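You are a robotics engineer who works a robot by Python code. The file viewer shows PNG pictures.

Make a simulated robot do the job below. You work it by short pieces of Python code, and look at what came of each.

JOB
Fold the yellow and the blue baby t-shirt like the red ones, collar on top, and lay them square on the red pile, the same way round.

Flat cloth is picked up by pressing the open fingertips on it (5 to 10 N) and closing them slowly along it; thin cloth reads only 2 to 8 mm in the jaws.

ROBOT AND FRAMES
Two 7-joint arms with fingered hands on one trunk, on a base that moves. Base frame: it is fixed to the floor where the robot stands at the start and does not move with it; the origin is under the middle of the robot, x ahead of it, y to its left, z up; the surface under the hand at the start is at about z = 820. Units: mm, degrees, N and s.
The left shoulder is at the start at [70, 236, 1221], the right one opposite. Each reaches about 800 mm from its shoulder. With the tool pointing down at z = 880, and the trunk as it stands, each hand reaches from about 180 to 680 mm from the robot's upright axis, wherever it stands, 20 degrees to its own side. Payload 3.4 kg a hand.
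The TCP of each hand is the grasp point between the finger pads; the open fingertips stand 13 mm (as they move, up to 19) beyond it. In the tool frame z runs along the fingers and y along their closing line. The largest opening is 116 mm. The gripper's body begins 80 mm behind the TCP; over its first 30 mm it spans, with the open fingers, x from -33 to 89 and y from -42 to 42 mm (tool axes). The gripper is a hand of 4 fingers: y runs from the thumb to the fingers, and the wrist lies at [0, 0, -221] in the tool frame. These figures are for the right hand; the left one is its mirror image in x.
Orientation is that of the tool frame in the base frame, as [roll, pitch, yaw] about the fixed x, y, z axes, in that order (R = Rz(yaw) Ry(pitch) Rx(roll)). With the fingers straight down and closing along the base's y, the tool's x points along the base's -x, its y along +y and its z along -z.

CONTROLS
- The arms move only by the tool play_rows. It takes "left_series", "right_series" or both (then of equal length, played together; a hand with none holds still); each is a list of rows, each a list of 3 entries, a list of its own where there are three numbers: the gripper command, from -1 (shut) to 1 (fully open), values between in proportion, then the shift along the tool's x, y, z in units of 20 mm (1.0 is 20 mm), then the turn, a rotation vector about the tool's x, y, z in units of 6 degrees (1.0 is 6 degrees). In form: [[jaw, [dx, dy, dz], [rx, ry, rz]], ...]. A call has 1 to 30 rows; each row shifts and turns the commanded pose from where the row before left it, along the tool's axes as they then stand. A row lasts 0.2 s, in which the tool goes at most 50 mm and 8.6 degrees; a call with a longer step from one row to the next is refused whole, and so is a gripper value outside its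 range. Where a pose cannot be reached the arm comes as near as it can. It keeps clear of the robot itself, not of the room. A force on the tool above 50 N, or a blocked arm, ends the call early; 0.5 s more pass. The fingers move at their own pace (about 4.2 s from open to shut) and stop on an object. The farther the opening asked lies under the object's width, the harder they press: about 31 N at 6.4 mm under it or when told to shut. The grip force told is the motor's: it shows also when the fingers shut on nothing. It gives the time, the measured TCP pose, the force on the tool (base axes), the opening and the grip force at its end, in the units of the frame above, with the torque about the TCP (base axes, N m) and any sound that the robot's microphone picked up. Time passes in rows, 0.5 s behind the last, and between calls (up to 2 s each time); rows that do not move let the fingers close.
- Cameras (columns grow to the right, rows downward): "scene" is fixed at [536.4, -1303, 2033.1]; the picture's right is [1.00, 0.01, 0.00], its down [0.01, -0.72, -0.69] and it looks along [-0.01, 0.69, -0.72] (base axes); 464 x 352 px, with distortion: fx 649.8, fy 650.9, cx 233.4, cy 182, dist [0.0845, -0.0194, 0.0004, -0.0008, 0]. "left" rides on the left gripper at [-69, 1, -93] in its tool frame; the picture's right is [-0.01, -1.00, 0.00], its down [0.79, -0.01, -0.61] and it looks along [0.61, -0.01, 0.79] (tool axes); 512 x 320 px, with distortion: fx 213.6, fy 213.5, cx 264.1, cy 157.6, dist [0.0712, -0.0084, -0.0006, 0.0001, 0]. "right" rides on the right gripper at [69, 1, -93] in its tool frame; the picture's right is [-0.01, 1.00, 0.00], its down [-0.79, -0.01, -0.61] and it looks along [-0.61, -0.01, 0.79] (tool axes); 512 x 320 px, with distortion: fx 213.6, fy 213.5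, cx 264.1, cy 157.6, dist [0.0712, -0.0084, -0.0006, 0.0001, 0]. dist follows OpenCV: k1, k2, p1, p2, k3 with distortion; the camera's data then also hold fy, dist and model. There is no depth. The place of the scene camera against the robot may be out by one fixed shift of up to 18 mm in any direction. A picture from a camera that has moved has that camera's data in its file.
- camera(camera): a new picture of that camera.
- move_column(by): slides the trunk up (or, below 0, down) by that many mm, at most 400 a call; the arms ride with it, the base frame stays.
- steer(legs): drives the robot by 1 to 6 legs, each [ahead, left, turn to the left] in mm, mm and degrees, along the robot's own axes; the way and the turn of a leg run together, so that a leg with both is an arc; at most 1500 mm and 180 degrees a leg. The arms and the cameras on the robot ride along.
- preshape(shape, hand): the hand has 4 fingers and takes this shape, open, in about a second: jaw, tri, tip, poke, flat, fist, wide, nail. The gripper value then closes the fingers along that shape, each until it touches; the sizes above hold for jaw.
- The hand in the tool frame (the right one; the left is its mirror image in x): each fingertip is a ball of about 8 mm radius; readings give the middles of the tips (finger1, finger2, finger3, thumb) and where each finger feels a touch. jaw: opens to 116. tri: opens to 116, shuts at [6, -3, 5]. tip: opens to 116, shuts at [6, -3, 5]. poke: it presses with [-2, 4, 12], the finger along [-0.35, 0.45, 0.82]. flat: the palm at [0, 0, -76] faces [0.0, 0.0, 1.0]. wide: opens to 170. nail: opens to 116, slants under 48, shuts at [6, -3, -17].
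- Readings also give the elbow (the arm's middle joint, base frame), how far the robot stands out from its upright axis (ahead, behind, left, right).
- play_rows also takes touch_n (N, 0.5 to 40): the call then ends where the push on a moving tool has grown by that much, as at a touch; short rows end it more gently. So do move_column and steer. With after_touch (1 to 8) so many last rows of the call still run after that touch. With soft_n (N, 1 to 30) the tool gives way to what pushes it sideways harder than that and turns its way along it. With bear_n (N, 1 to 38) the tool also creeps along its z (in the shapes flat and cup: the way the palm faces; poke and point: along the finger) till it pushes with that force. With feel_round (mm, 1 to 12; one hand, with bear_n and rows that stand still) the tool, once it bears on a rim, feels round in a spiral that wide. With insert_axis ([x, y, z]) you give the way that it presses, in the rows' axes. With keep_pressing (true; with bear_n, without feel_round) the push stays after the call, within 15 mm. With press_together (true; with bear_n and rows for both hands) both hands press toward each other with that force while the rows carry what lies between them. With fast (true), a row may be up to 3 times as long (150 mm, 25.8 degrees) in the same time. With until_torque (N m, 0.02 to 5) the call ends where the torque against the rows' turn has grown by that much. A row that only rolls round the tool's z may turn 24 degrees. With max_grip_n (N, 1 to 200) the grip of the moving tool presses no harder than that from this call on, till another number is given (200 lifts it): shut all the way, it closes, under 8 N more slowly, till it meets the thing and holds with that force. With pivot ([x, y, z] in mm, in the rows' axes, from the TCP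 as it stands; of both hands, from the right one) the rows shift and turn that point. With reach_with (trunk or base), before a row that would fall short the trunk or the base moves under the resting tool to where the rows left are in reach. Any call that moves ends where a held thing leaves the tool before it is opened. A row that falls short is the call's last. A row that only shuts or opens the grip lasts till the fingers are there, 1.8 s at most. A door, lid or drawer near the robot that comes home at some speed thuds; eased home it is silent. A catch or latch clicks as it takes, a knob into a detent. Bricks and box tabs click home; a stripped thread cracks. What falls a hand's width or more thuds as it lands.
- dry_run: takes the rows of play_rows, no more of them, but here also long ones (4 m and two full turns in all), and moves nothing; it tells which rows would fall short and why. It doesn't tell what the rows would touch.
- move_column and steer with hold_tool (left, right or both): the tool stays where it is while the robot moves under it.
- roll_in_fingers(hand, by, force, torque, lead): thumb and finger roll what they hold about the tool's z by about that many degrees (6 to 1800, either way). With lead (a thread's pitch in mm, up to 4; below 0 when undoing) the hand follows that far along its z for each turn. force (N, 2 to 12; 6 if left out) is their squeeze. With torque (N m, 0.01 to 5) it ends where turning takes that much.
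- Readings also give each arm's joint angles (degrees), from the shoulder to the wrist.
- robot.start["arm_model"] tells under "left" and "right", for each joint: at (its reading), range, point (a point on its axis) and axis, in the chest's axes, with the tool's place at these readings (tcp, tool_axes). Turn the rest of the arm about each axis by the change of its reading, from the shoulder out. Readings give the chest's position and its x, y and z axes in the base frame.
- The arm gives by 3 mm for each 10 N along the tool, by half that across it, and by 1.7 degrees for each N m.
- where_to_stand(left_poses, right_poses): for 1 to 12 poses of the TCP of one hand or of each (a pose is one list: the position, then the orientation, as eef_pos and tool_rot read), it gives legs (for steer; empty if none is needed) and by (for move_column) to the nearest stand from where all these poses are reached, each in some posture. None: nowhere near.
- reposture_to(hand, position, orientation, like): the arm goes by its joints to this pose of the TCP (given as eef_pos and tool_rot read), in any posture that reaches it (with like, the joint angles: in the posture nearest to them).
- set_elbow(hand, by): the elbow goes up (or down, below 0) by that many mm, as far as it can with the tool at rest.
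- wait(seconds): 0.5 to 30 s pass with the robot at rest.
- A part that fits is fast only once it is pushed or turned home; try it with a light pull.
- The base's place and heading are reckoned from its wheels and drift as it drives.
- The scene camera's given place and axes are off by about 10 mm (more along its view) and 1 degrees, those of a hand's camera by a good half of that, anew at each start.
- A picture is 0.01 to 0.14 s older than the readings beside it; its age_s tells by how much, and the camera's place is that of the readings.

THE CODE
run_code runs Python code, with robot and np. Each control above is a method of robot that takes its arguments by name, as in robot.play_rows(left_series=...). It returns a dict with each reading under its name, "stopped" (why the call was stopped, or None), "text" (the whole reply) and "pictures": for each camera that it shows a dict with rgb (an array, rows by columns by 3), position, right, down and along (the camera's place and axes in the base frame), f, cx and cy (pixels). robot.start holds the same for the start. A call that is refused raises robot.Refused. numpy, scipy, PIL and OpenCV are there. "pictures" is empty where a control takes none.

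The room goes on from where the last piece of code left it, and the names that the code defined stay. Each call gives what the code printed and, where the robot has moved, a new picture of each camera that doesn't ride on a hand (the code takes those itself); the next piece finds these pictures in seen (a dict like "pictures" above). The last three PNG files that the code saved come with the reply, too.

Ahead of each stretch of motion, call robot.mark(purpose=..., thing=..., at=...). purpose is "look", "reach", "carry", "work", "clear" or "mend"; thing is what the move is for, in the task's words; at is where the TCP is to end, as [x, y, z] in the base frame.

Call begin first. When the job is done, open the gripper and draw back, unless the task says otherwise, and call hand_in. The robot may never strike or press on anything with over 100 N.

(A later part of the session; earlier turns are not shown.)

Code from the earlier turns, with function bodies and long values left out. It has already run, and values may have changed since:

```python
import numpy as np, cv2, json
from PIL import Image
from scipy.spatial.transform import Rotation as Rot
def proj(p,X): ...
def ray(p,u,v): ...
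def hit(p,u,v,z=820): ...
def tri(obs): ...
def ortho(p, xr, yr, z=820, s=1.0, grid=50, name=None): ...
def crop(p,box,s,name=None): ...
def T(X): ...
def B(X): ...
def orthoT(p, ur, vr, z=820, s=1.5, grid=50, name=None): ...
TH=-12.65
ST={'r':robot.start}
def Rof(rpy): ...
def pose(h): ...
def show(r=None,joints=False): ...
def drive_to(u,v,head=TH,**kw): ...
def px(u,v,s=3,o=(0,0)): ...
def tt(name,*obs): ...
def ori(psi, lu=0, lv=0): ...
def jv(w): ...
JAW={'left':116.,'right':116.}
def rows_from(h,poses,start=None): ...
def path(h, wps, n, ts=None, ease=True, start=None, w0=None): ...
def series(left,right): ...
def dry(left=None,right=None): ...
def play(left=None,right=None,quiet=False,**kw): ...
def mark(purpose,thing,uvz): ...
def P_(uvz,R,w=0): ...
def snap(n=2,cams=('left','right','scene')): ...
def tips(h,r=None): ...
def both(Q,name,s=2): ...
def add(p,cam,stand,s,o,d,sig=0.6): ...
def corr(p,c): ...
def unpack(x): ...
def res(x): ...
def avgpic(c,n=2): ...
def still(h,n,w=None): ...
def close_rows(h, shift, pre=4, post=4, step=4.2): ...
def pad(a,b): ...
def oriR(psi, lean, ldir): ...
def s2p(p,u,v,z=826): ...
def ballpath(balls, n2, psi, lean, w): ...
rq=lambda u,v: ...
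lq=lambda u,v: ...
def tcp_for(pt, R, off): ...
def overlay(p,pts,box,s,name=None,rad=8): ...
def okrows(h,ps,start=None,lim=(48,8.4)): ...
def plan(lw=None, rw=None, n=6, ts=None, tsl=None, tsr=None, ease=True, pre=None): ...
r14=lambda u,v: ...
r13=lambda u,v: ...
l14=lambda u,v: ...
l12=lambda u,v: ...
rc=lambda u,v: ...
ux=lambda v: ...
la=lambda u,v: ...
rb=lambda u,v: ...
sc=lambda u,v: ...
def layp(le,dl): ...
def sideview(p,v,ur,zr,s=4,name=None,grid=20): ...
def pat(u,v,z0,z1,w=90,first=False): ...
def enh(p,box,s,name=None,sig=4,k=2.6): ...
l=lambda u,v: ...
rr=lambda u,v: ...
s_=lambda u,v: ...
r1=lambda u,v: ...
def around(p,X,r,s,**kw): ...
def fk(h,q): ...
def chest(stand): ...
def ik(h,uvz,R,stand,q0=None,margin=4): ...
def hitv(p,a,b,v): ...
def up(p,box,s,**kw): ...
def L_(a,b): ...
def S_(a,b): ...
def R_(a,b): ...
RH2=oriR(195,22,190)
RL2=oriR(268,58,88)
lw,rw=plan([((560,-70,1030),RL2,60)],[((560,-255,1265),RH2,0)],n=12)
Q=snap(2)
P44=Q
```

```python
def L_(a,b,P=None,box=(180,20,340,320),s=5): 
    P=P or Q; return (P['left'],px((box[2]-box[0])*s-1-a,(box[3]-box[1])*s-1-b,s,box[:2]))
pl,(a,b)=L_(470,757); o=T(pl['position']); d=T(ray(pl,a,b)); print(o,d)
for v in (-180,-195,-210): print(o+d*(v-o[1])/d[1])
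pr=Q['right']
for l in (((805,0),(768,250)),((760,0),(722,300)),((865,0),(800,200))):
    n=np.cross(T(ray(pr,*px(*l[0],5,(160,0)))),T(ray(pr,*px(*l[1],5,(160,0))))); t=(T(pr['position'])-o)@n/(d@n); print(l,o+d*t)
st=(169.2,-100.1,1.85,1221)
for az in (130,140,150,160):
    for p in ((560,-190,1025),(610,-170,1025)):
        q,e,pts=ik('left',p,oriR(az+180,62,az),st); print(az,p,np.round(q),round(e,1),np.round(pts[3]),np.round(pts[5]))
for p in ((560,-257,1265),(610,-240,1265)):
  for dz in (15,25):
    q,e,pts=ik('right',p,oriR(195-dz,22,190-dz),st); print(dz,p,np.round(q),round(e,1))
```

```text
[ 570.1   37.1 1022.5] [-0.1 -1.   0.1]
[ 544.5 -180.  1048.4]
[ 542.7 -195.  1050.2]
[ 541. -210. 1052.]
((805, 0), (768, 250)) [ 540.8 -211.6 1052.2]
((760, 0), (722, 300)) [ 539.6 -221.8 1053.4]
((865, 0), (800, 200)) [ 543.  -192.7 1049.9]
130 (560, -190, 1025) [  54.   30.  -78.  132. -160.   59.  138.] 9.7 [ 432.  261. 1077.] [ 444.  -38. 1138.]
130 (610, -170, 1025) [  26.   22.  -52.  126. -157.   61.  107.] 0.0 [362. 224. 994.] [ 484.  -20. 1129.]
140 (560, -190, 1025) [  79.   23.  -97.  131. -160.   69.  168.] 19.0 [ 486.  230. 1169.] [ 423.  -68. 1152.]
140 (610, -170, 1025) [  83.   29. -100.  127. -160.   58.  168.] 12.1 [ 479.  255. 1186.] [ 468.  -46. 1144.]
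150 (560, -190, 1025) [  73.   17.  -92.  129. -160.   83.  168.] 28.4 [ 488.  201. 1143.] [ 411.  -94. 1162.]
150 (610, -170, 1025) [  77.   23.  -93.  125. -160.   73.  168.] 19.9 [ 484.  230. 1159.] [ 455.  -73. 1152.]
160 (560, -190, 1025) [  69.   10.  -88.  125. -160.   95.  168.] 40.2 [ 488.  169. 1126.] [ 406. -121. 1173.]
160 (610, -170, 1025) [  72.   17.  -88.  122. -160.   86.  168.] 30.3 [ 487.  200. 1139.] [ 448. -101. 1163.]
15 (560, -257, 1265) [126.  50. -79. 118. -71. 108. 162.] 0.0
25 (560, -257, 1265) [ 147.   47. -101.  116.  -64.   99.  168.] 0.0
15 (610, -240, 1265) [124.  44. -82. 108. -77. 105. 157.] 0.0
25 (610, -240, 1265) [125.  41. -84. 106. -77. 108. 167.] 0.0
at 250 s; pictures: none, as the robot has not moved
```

```python
RH3=oriR(177,22,172); RL3=oriR(168,60,168)
for p in ((620,-130,1090),(700,-150,1072)):
    q,e,pts=ik('left',p,RL3,st,q0=[70,20,-80,110,-120,70,-20]); print(p,np.round(q),round(e,1),np.round(pts[3]),np.round(pts[5]))
q,e,pts=ik('right',(690,-200,1265),RH3,st); print(np.round(q),round(e,1),np.round(pts[3]),np.round(pts[5]))
print(ST['r']['left_joint angles'])
lw,rw=plan([((565,-70,1050),oriR(220,42,125),45),((612,-125,1095),RL3,36)],[((690,-200,1265),RH3,0)],n=14)
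dry(lw,rw)
```

```text
(620, -130, 1090) [  81.   18.  -88.  128. -157.   97.   -1.] 0.0 [ 495.  208. 1181.] [ 432.  -90. 1201.]
(700, -150, 1072) [  80.   16.  -88.  110. -159.   83.   -7.] 0.0 [ 497.  194. 1174.] [ 512. -110. 1183.]
[122.  29. -87.  86. -84. 102. 152.] 0.0 [ 465. -432. 1356.] [ 608. -189. 1470.]
[53.1, 55.3, -62.9, 119.6, -70.6, 50.8, 42.1]
left_series 23 max step 9.059263347751852 8.163082174656685
right_series 23 max step 8.110975174800165 1.0258906187647
every row is in reach
left fingertips at the last pose, as now bent (base frame): [[599.0, -227.0, 1109.0], [582.0, -218.0, 1076.0], [549.0, -289.0, 1076.0], [567.0, -296.0, 1109.0]]
right fingertips at the last pose, as now bent (base frame): [[613.0, -337.0, 1258.0], [649.0, -343.0, 1271.0], [644.0, -358.0, 1272.0], [611.0, -351.0, 1257.0]]
at 250 s; pictures: scene
```

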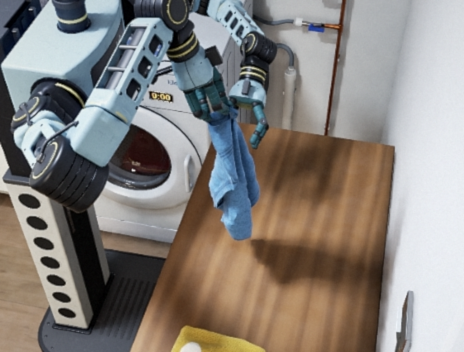

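```python
mark('reach','blue baby t-shirt',(612,-125,1095))
play(lw,rw); print(ST['r']['left_joint angles'])
```

```text
t 255.2 stopped None
left uvz [ 612.3 -124.9 1094.7] rpy [-179.6   59.9  168.3] F [ 0.3  0.7 -1. ] w 36.8 g 0.1 elbow [ 497.1  210.  1233. ] 
right uvz [ 689.6 -200.  1265.3] rpy [-177.9   22.2  177.7] F [ 0.8 -0.  -0.5] w 15.1 g 30.6 elbow [ 464.3 -433.9 1355. ] 
left joints allow a turn about the tool's z of: [230.0, -180.0]
right joints allow a turn about the tool's z of: [20.0, -320.0]
[92.7, 19.2, -95.2, 130.7, -150.4, 94.2, 8.4]
at 256 s; pictures: scene
```

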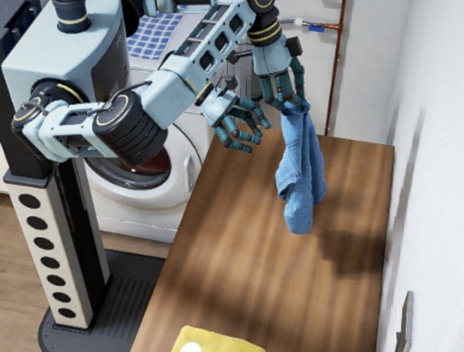

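```python
Q=snap(2); P45=Q
enh(Q['left'],(130,0,400,320),4,'a.png',k=1.5,sig=4)
enh(Q['scene'],(215,60,345,240),7,'b.png',k=1.4,sig=3)
enh(Q['right'],(160,0,420,220),4,'c.png',k=1.4,sig=4)
```

```text
at 256 s; pictures: a.png, b.png, c.png
```

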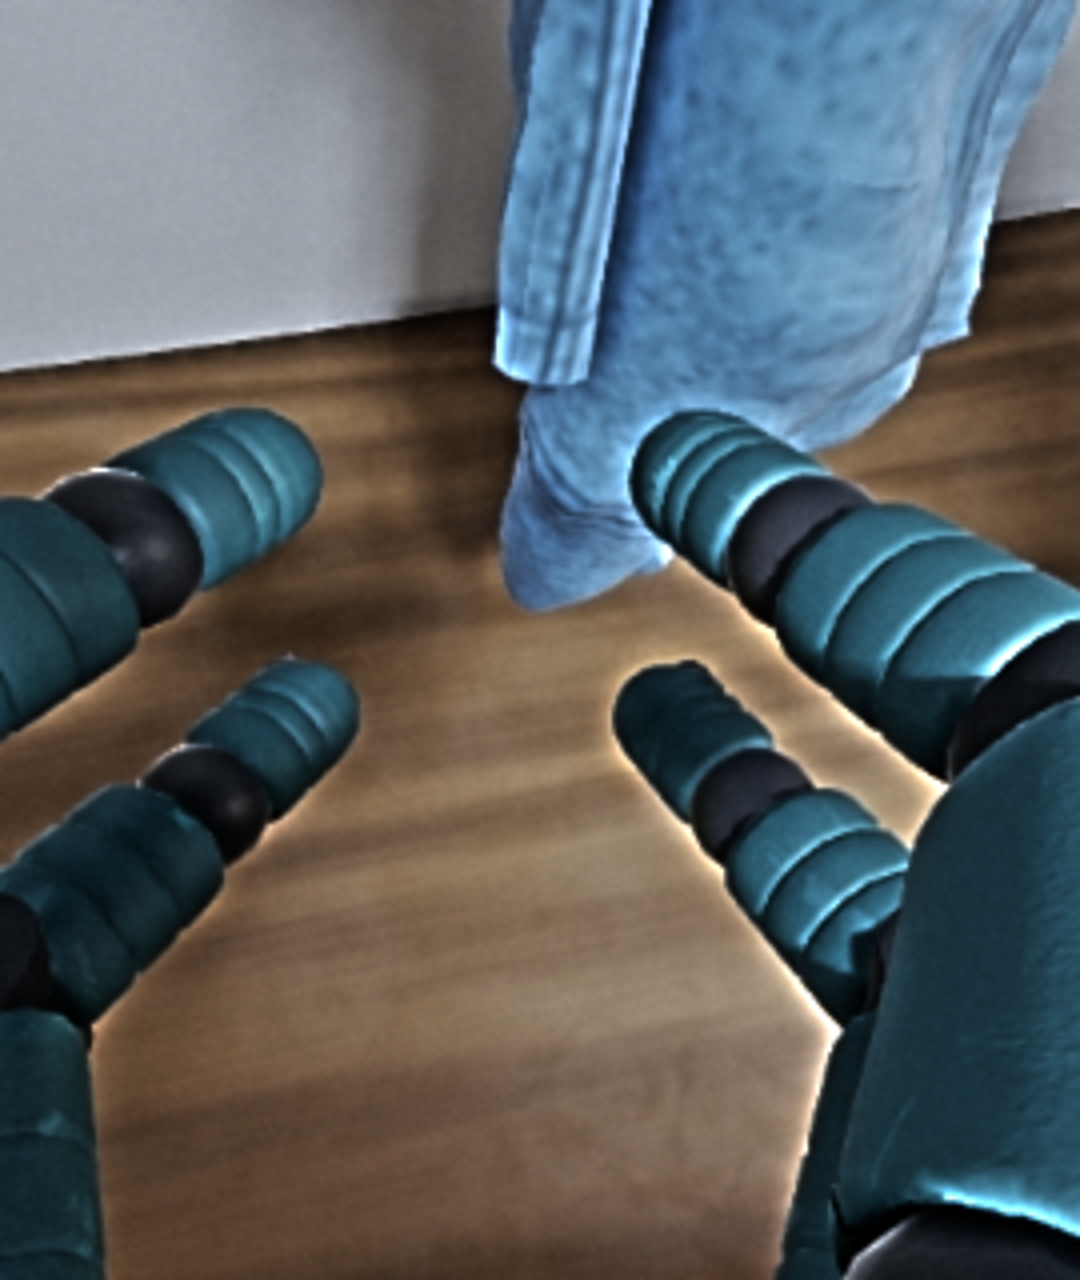

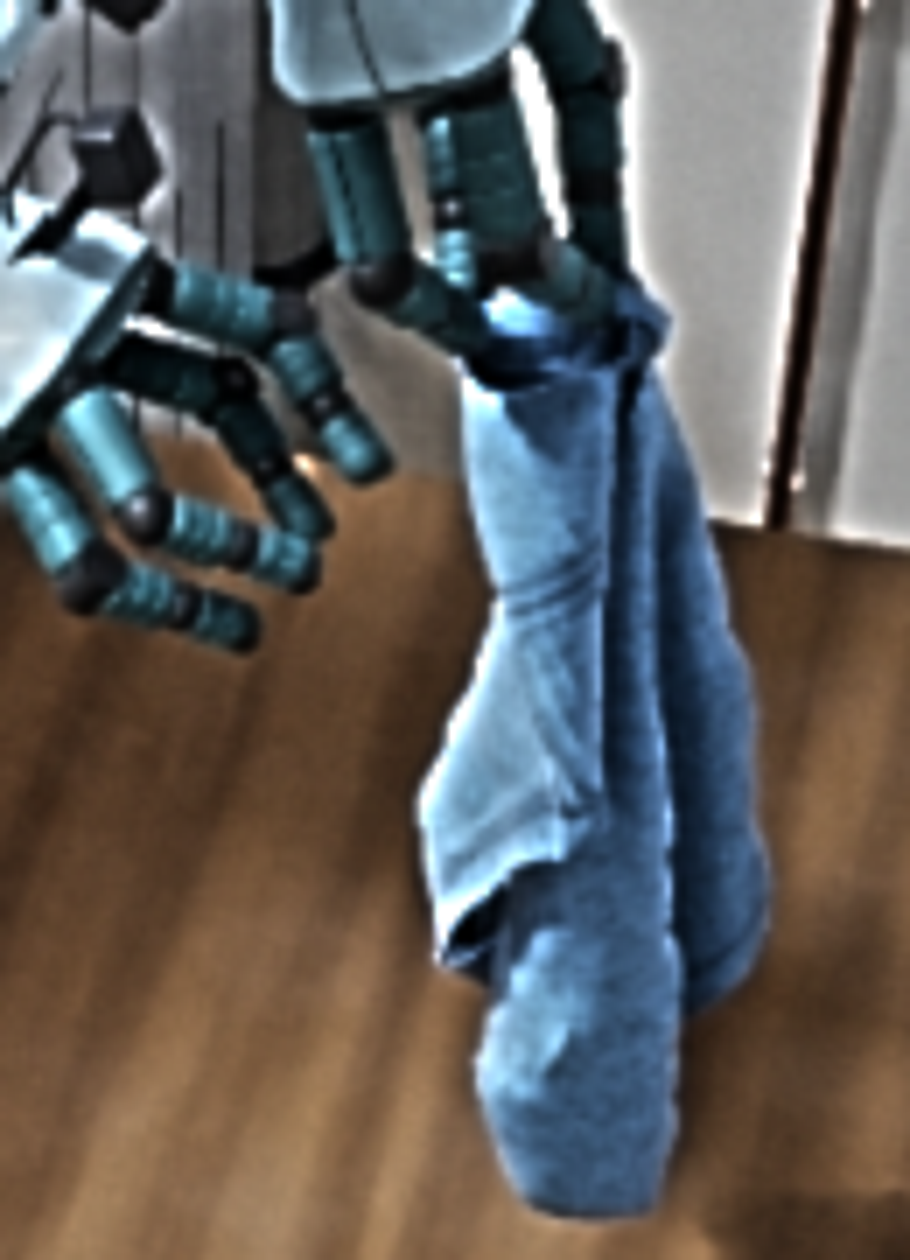

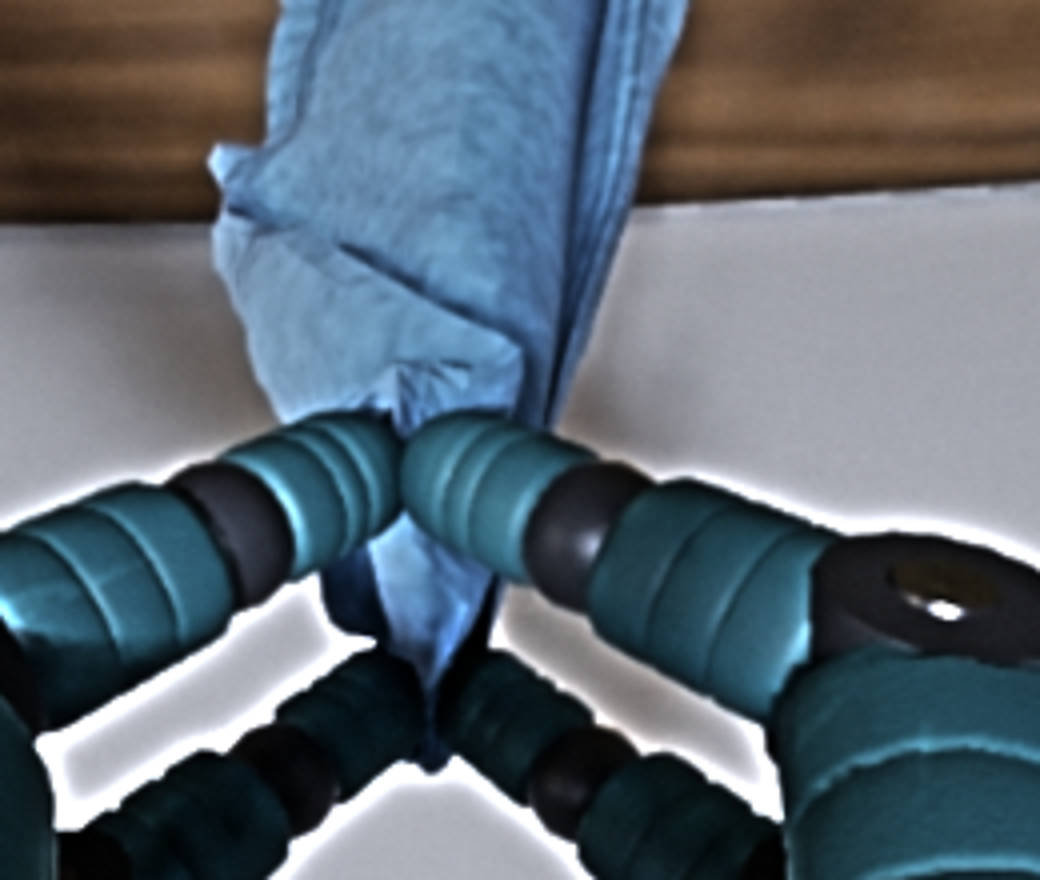

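```python
def moved(p,g0,g1,ang):
    Rz=Rot.from_euler('z',ang,degrees=True).as_matrix(); q=dict(p)
    q['position']=B(g1)+Rz@(np.array(p['position'])-B(g0))
    for k in ('right','down','along'): q[k]=Rz@np.array(p[k])
    return q
pm=moved(P44['left'],[559.9,-256.9,1264.4],[689.6,-200,1265.3],-17.6)
def Lm(a,b): return (pm,px(799-a,1499-b,5,(180,20)))
def Ln(a,b): return (Q['left'],px(a,b,4,(130,0)))
H1=tt('H1',Lm(472,757),Ln(562,384)); tt('H1 seam',Lm(466,752),Ln(543,384)); tt('H1 r',Lm(466,760),Ln(587,378))
tt('stitch',Lm(447,683),Ln(553,325))
# epipolar curves of the hem and side edge points in the present picture
im=np.array(crop(Q['left'],(130,0,400,320),4)).copy()
for (a,b),col in (((472,757),(255,0,0)),((400,783),(0,255,0)),((330,803),(255,255,0)),((260,820),(255,0,255)),((432,600),(0,255,255)),((398,480),(255,255,255))):
    p,(x,y)=Lm(a,b); d=ray(p,x,y)
    for t in np.arange(210,275,10):
        X=p['position']+d*t/np.linalg.norm(d); u_,v_=proj(Q['left'],X[None])[0]; cv2.circle(im,(int((u_-130+.5)*4),int((v_+.5)*4)),3,col,-1)
    print((a,b),[np.round(T(p['position']+d*t/np.linalg.norm(d))) for t in (210,230,250,270)])
Image.fromarray(im[:700]).save('a.png')
```

```text
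H1 [ 683.4 -152.2 1052.8] [0.7 0.7]
H1 seam [ 685.6 -148.7 1052.8] [1.8 1.8]
H1 r [ 683.1 -157.3 1053. ] [0.2 0.2]
stitch [ 688.4 -150.9 1068.1] [3.3 3.3]
(472, 757) [array([ 702., -113., 1048.]), array([ 694., -131., 1050.]), array([ 686., -149., 1053.]), array([ 677., -167., 1055.])]
(400, 783) [array([ 715., -119., 1043.]), array([ 708., -137., 1045.]), array([ 701., -156., 1047.]), array([ 694., -175., 1049.])]
(330, 803) [array([ 728., -123., 1039.]), array([ 722., -142., 1041.]), array([ 716., -162., 1042.]), array([ 710., -181., 1044.])]
(260, 820) [array([ 741., -127., 1036.]), array([ 736., -147., 1037.]), array([ 732., -166., 1038.]), array([ 727., -185., 1039.])]
(432, 600) [array([ 711., -111., 1078.]), array([ 704., -128., 1083.]), array([ 697., -146., 1088.]), array([ 689., -164., 1093.])]
(398, 480) [array([ 720., -107., 1099.]), array([ 713., -124., 1106.]), array([ 707., -142., 1113.]), array([ 700., -159., 1120.])]
at 256 s; pictures: a.png
```

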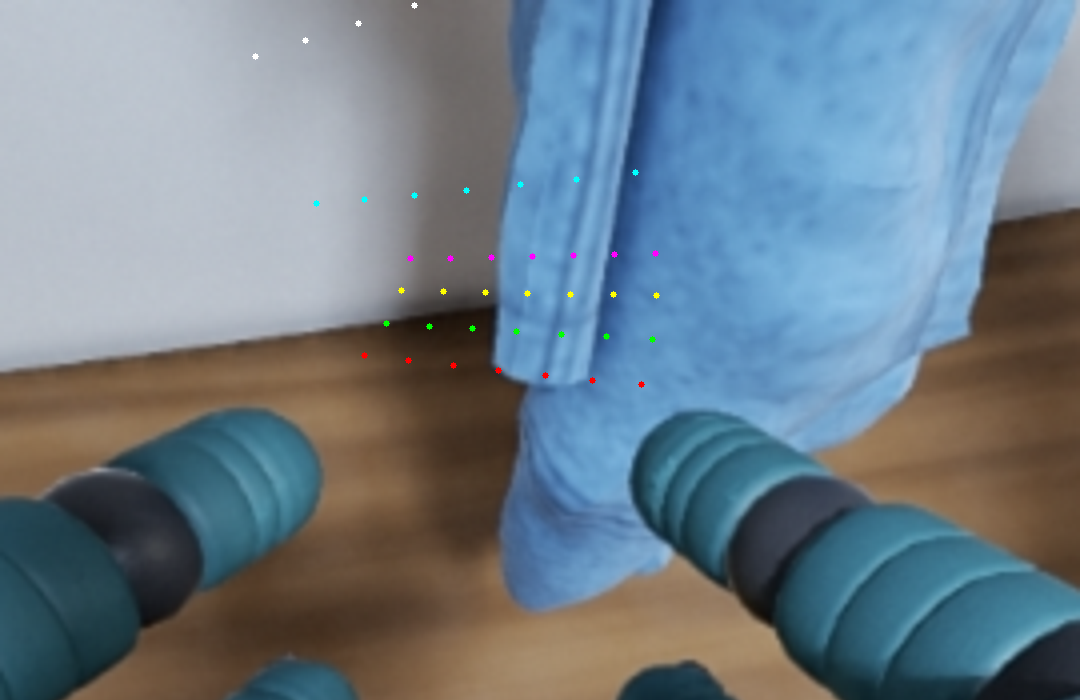

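```python
mark('reach','blue baby t-shirt',(660,-141,1091))
RL4=oriR(168,66,168)
lw,_=plan([((660,-141,1091),RL4,28)],None,n=5)
play(lw,None); print(T(tips('left')))
Q=snap(3); P46=Q
enh(Q['left'],(150,0,420,240),4,'a.png',k=1.8,sig=4)
enh(Q['scene'],(245,90,345,210),8,'b.png',k=1.4,sig=3)
enh(Q['right'],(220,0,400,130),6,'c.png',k=1.4,sig=4)
```

```text
t 257.3 stopped None
left uvz [ 659.9 -140.7 1090.8] rpy [179.8  66.1 167.8] F [-0.2  0.3 -0.7] w 27.4 g 0.0 elbow [ 499.3  200.2 1228. ] 
right uvz [ 689.5 -200.1 1265.4] rpy [-178.    22.2  177.7] F [ 0.9 -0.2 -0.5] w 15.1 g 31.0 elbow [ 464.3 -433.9 1355. ] 
left joints allow a turn about the tool's z of: [200.0, -170.0]
[[ 676.8 -121.6 1106.6]
 [ 661.7 -118.4 1071.4]
 [ 652.8 -161.2 1071.5]
 [ 666.9 -164.4 1105.5]]
at 257 s; pictures: scene, a.png, b.png, c.png
```

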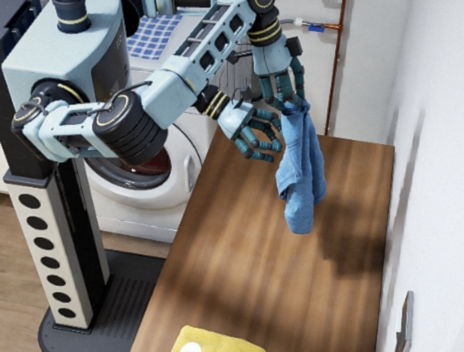

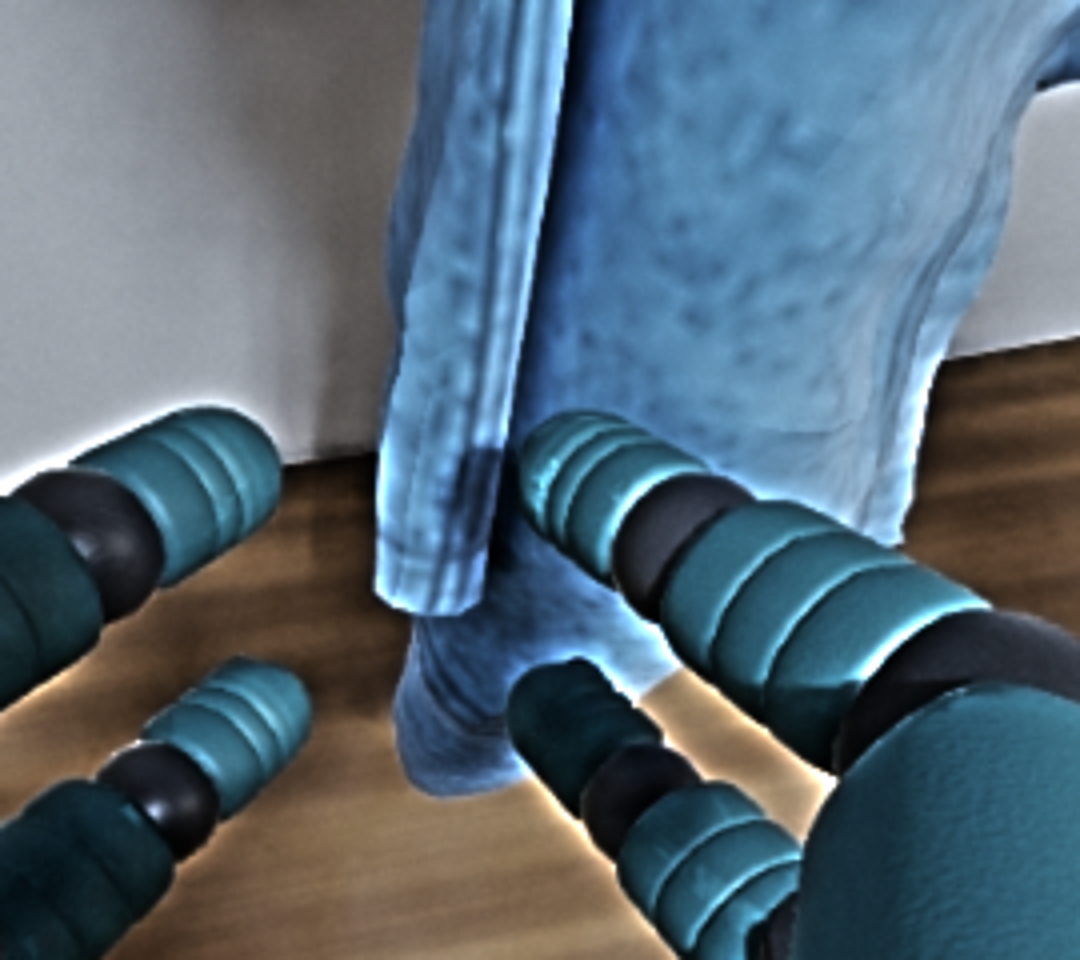

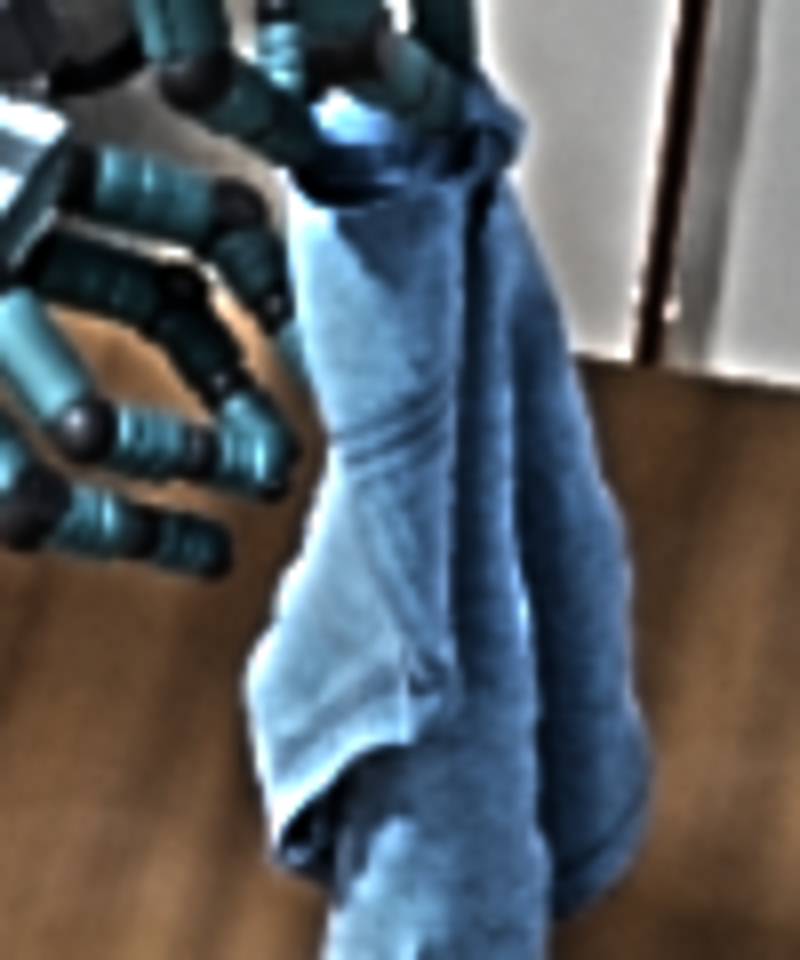

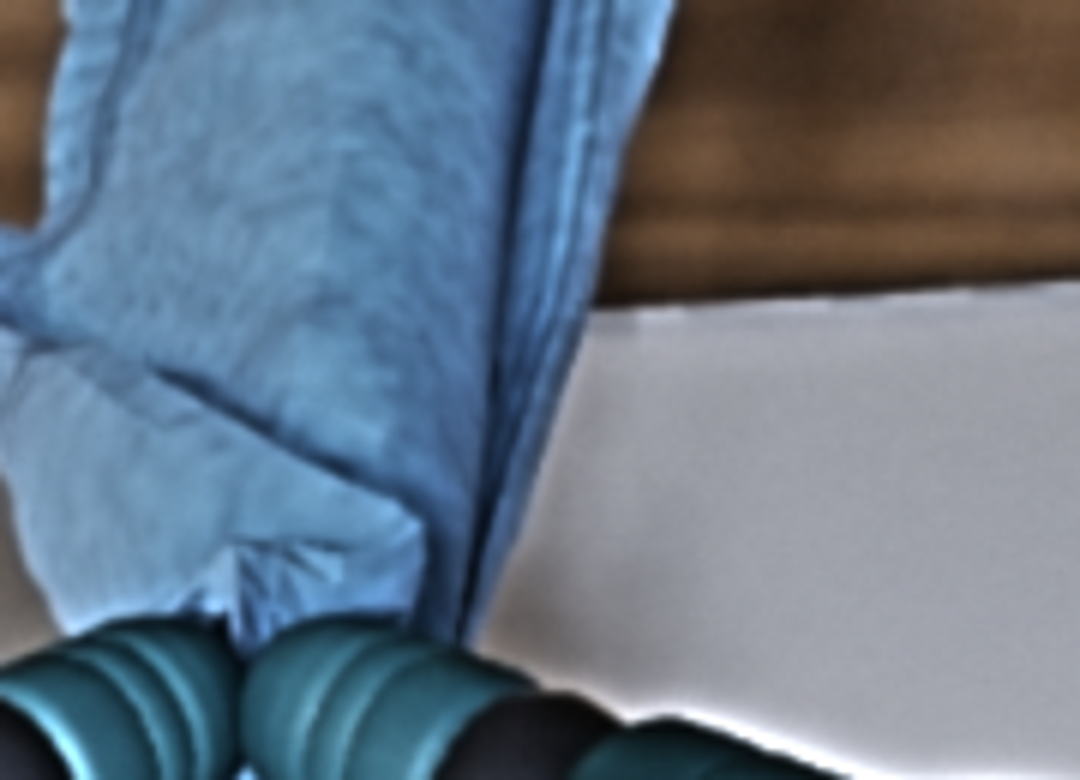

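```python
def gray(p,s=3):
    g=np.log(p['rgb'].astype(np.float32).mean(2)+8); return g-cv2.GaussianBlur(g,(0,0),s)
def sweep(pa,pb,vs,zs,us,slant=0.28,z0=1060,win=(9,25)):
    ga,gb=gray(pa),gray(pb); VV,ZZ=np.meshgrid(vs,zs); out=[]
    for u in us:
        X=B(np.stack([u+slant*(ZZ-z0),VV,ZZ],-1)); A=[]
        for p,g in ((pa,ga),(pb,gb)):
            uv=proj(p,X).astype(np.float32); A.append(cv2.remap(g,uv[...,0],uv[...,1],cv2.INTER_CUBIC))
        f=lambda x: cv2.blur(x,win); a,b=A[0]-f(A[0]),A[1]-f(A[1])
        out.append(f(a*b)/np.sqrt(f(a*a)*f(b*b)+1e-12))
    out=np.array(out); return us[out.argmax(0)],out.max(0)
vs=np.arange(-135,-230,-1.); zs=np.arange(1140,1040,-1.); us=np.arange(655,730,1.)
D,Cc=sweep(P45['left'],P46['left'],vs,zs,us)
print('v   ',vs[::5][:17])
for z in (1125,1110,1095,1080):
    i=int(1140-z); print(z,np.round(D[i,::5][:17]+0.28*(z-1060))); print('    ',np.round(Cc[i,::5][:17]*10))
tt('H1',(P45['left'],px(543,384,4,(130,0))),(P46['left'],px(437,616,4,(150,0))))
tt('H1r',(P45['left'],px(587,378,4,(130,0))),(P46['left'],px(483,598,4,(150,0))))
tt('H1l',(P45['left'],px(495,366,4,(130,0))),(P46['left'],px(376,590,4,(150,0))))
```

```text
v    [-135. -140. -145. -150. -155. -160. -165. -170. -175. -180. -185. -190. -195. -200. -205. -210. -215.]
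1125 [673. 683. 696. 677. 684. 698. 675. 686. 689. 692. 690. 690. 687. 693. 691. 696. 675.]
     [2. 5. 6. 6. 7. 6. 4. 4. 2. 4. 5. 4. 5. 5. 3. 3. 2.]
1110 [681. 682. 699. 670. 695. 700. 713. 689. 700. 692. 689. 689. 689. 689. 690. 693. 697.]
     [6. 6. 8. 8. 8. 8. 6. 5. 6. 7. 8. 8. 8. 8. 6. 5. 4.]
1095 [685. 690. 707. 699. 699. 702. 700. 703. 705. 713. 698. 696. 689. 689. 685. 687. 693.]
     [6. 7. 7. 8. 8. 8. 7. 7. 7. 6. 5. 4. 5. 6. 8. 6. 6.]
1080 [684. 695. 684. 691. 692. 696. 697. 705. 710. 722. 734. 726. 661. 735. 735. 692. 726.]
     [6. 6. 7. 8. 8. 8. 7. 6. 6. 7. 5. 2. 2. 2. 3. 2. 3.]
H1 [ 685.6 -149.  1049.7] [0.4 0.4]
H1r [ 693.2 -160.3 1040.2] [0.2 0.2]
H1l [ 694.9 -139.6 1047.1] [0.4 0.4]
at 257 s; pictures: none, as the robot has not moved
```

```python
mark('reach','blue baby t-shirt',(705,-149,1078))
RL5=oriR(168,73,168)
lw,_=plan([((682,-144.5,1083),RL5,28),((705,-149,1078),RL5,28)],None,n=4)
lw+= [P_((705,-149,1078),RL5,w) for w in (22,16,0,0,0)]
play(lw,None); print(T(tips('left')))
print([l for l in ST['r']['text'].split('\n') if 'touch' in l])
Q=snap(2); P47=Q
enh(Q['left'],(150,0,420,240),4,'a.png',k=1.2,sig=4)
```

```text
t 259.9 stopped None
left uvz [ 705.  -149.1 1078.1] rpy [-179.5   73.1  168.5] F [ 0.1  0.4 -0.1] w 10.7 g 31.0 elbow [ 500.1  173.7 1269. ] 
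right uvz [ 689.5 -200.2 1265.3] rpy [-178.    22.2  177.7] F [ 0.8 -0.  -0.5] w 15.1 g 31.2 elbow [ 462.3 -434.3 1358. ] 
left joints allow a turn about the tool's z of: [120.0, -150.0]
[[ 711.3 -148.9 1095.8]
 [ 701.7 -142.8 1059.6]
 [ 699.8 -151.8 1061. ]
 [ 709.8 -158.4 1096.2]]
[]
at 262 s; pictures: scene, a.png
```

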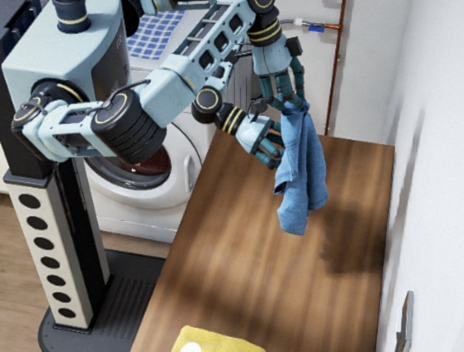

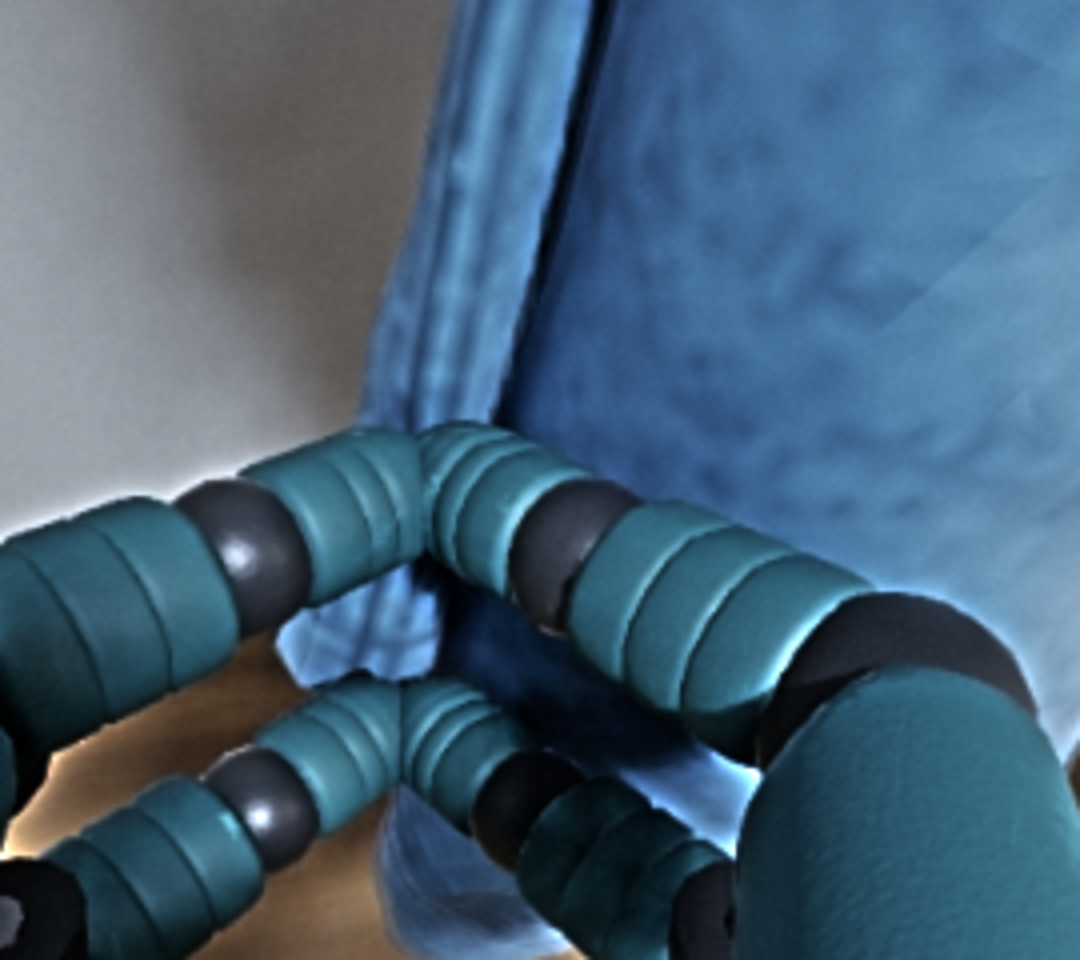

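```python
Q=snap(3); P47=Q
crop(Q['left'],(200,60,320,210),7,'a.png')
enh(Q['scene'],(245,90,345,240),7,'b.png',k=1.2,sig=3)
enh(Q['right'],(200,0,400,130),5,'c.png',k=1.2,sig=4)
print(ST['r']['text'])
```

```text
time_s: 259.9
left_eef_pos: [655.2, -299.9, 1078.1]
left_tool_rot: [-179.5, 73.1, 155.8]
left_force: [0.2, 0.4, -0.1]
left_mean force: [0.07, 0.52, -0.1]
left_ft_torque: [0.03, -0.01, -0.05]
left_width: 10.7
left_grasp_force: 31.0
left_shape: jaw
left_fingertips: [[-18.7, 1.5, 0.7], [19.0, 5.6, 1.0], [17.7, -3.6, 0.7], [-19.2, -8.1, 1.1]]
left_joint angles: [102.1, 11.0, -114.3, 113.0, -163.7, 78.8, 22.7]
left_elbow: [526.0, 60.0, 1269.0]
right_eef_pos: [628.9, -346.3, 1265.3]
right_tool_rot: [-178.0, 22.2, 165.0]
right_force: [0.8, -0.2, -0.5]
right_mean force: [0.78, -0.27, -0.48]
right_ft_torque: [0.01, 0.12, 0.05]
right_width: 15.1
right_grasp_force: 31.2
right_shape: jaw
right_fingertips: [[19.1, 4.2, 0.5], [-18.7, 8.5, 0.9], [-18.4, -8.2, 0.3], [17.8, -10.5, 1.6]]
right_joint angles: [121.7, 29.1, -86.2, 87.2, -83.9, 101.8, 152.4]
right_elbow: [356.0, -525.0, 1358.0]
left joints allow a turn about the tool's z of: [120.0, -150.0]
trunk travel left (down, up): [-730.0, 210.0]
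robot x, y, heading: [143.3, -134.7, -10.9]
stands out: [550.0, 260.0, 330.0, 410.0]
chest position: [146.2, -134.8, 1223.1]
chest axes: [[0.9818, -0.19, -0.003], [0.19, 0.9818, 0.0005], [0.0028, -0.0011, 1.0]]
at 262 s; pictures: a.png, b.png, c.png
```

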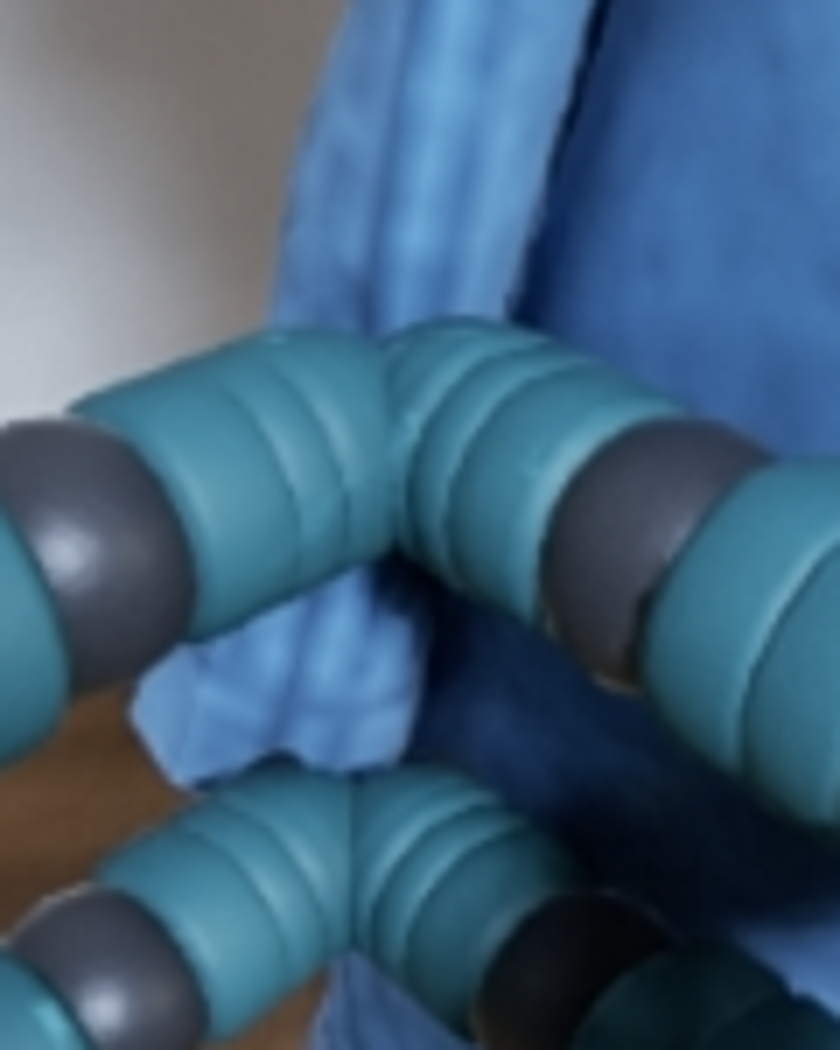

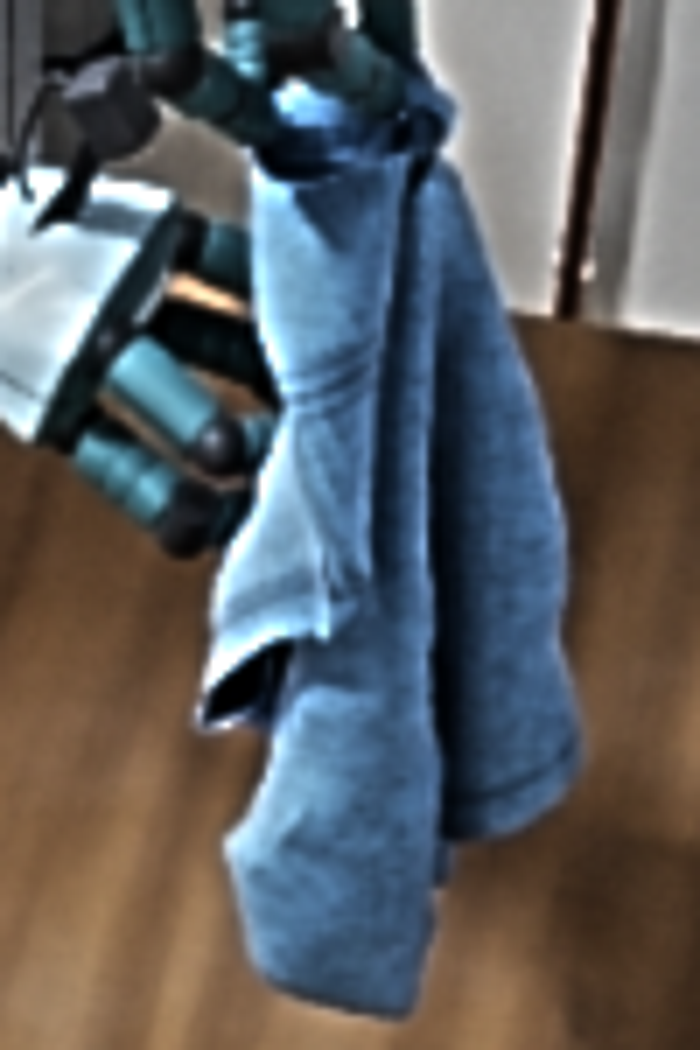

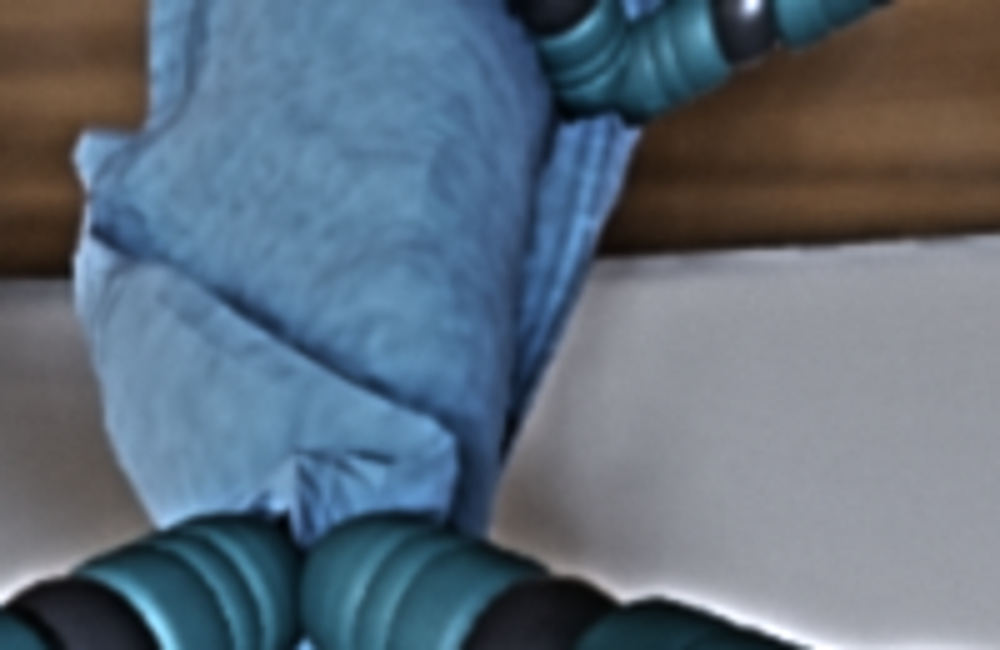

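```python
mark('work','blue baby t-shirt',(676,-128,1086))
lw,_=plan([((676,-128,1086),RL5,0)],None,n=4)
play(lw,None); print(T(tips('left')))
Q=snap(2); P48=Q
enh(Q['left'],(150,0,420,240),4,'a.png',k=1.2,sig=4)
enh(Q['right'],(200,0,400,130),5,'c.png',k=1.2,sig=4)
```

```text
t 263.1 stopped stopped in row 3 (left hand): the held thing left the tool; the commanded pose is now the measured one
left uvz [ 683.7 -133.2 1084.2] rpy [-179.3   73.1  168.7] F [ 0.4 -0.  -0.6] w 0.0 g 1.0 elbow [ 496.8  188.4 1274. ] 
right uvz [ 689.4 -200.  1265.4] rpy [-178.    22.2  177.7] F [ 0.7 -0.1 -0.6] w 15.1 g 31.0 elbow [ 462.3 -434.3 1358. ] 
left joints allow a turn about the tool's z of: [130.0, -150.0]
stopped in row 3 (left hand): the held thing left the tool; the commanded pose is now the measured one
[[ 694.9 -130.5 1101.7]
 [ 684.6 -124.2 1064.3]
 [ 681.2 -139.8 1064.4]
 [ 692.6 -145.2 1101.4]]
at 263 s; pictures: scene, a.png, c.png
```

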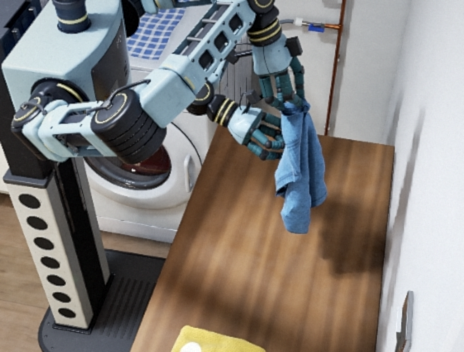

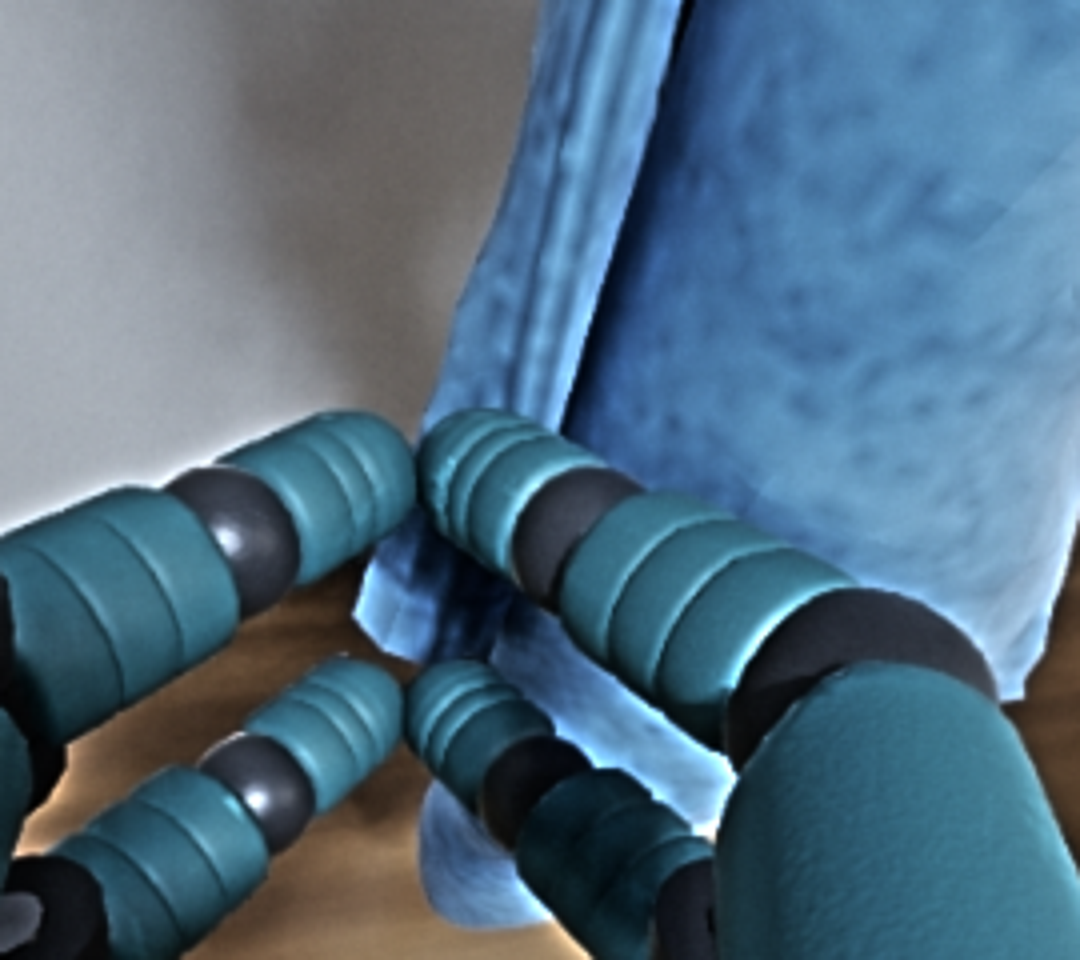

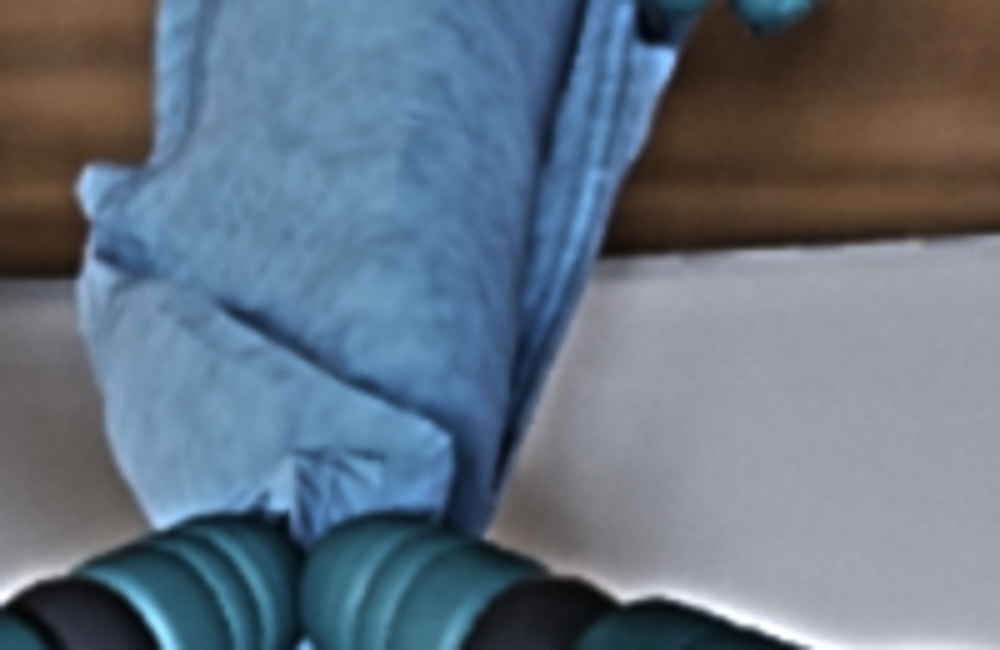

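```python
mark('mend','blue baby t-shirt',(655,-136,1055))
RL6=oriR(170,58,170); JAW['left']=0
lw,_=plan([((664,-132,1074),oriR(169,67,169),8),((655,-136,1055),RL6,30)],None,n=6)
play(lw,None); print(T(tips('left')))
```

```text
t 264.9 stopped None
left uvz [ 655.4 -135.9 1055.5] rpy [179.6  58.1 169.8] F [-0.2  0.2 -0.8] w 29.8 g 0.0 elbow [ 498.9  183.7 1272. ] 
right uvz [ 689.6 -200.1 1265.3] rpy [-178.    22.2  177.7] F [ 0.9 -0.2 -0.5] w 15.1 g 31.2 elbow [ 462.3 -434.3 1358. ] 
left joints allow a turn about the tool's z of: [160.0, -180.0]
[[ 673.3 -116.1 1068.6]
 [ 653.5 -112.2 1037. ]
 [ 645.2 -157.4 1036.9]
 [ 665.3 -160.8 1068.9]]
at 265 s; pictures: scene
```

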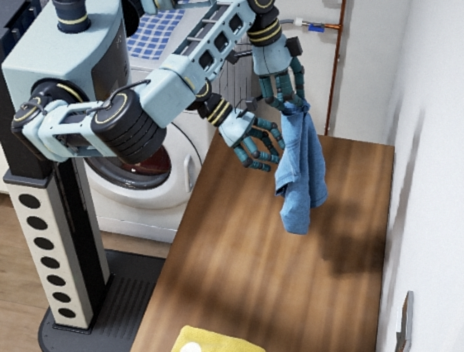

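```python
Q=snap(3); P49=Q
enh(Q['left'],(150,0,420,240),4,'a.png',k=1.6,sig=4)
enh(Q['scene'],(245,90,345,240),7,'b.png',k=1.2,sig=3)
enh(Q['right'],(200,0,400,130),5,'c.png',k=1.2,sig=4)
for X in ([685.6,-149,1050],[693,-160,1040],[695,-140,1047],[697,-153,1093]): print((proj(Q['left'],B(X)[None])[0]-[150,0]+.5)*4)
```

```text
[465.8 443.4]
[524.3 430.9]
[396.9 411.5]
[489.6 100.3]
at 265 s; pictures: a.png, b.png, c.png
```

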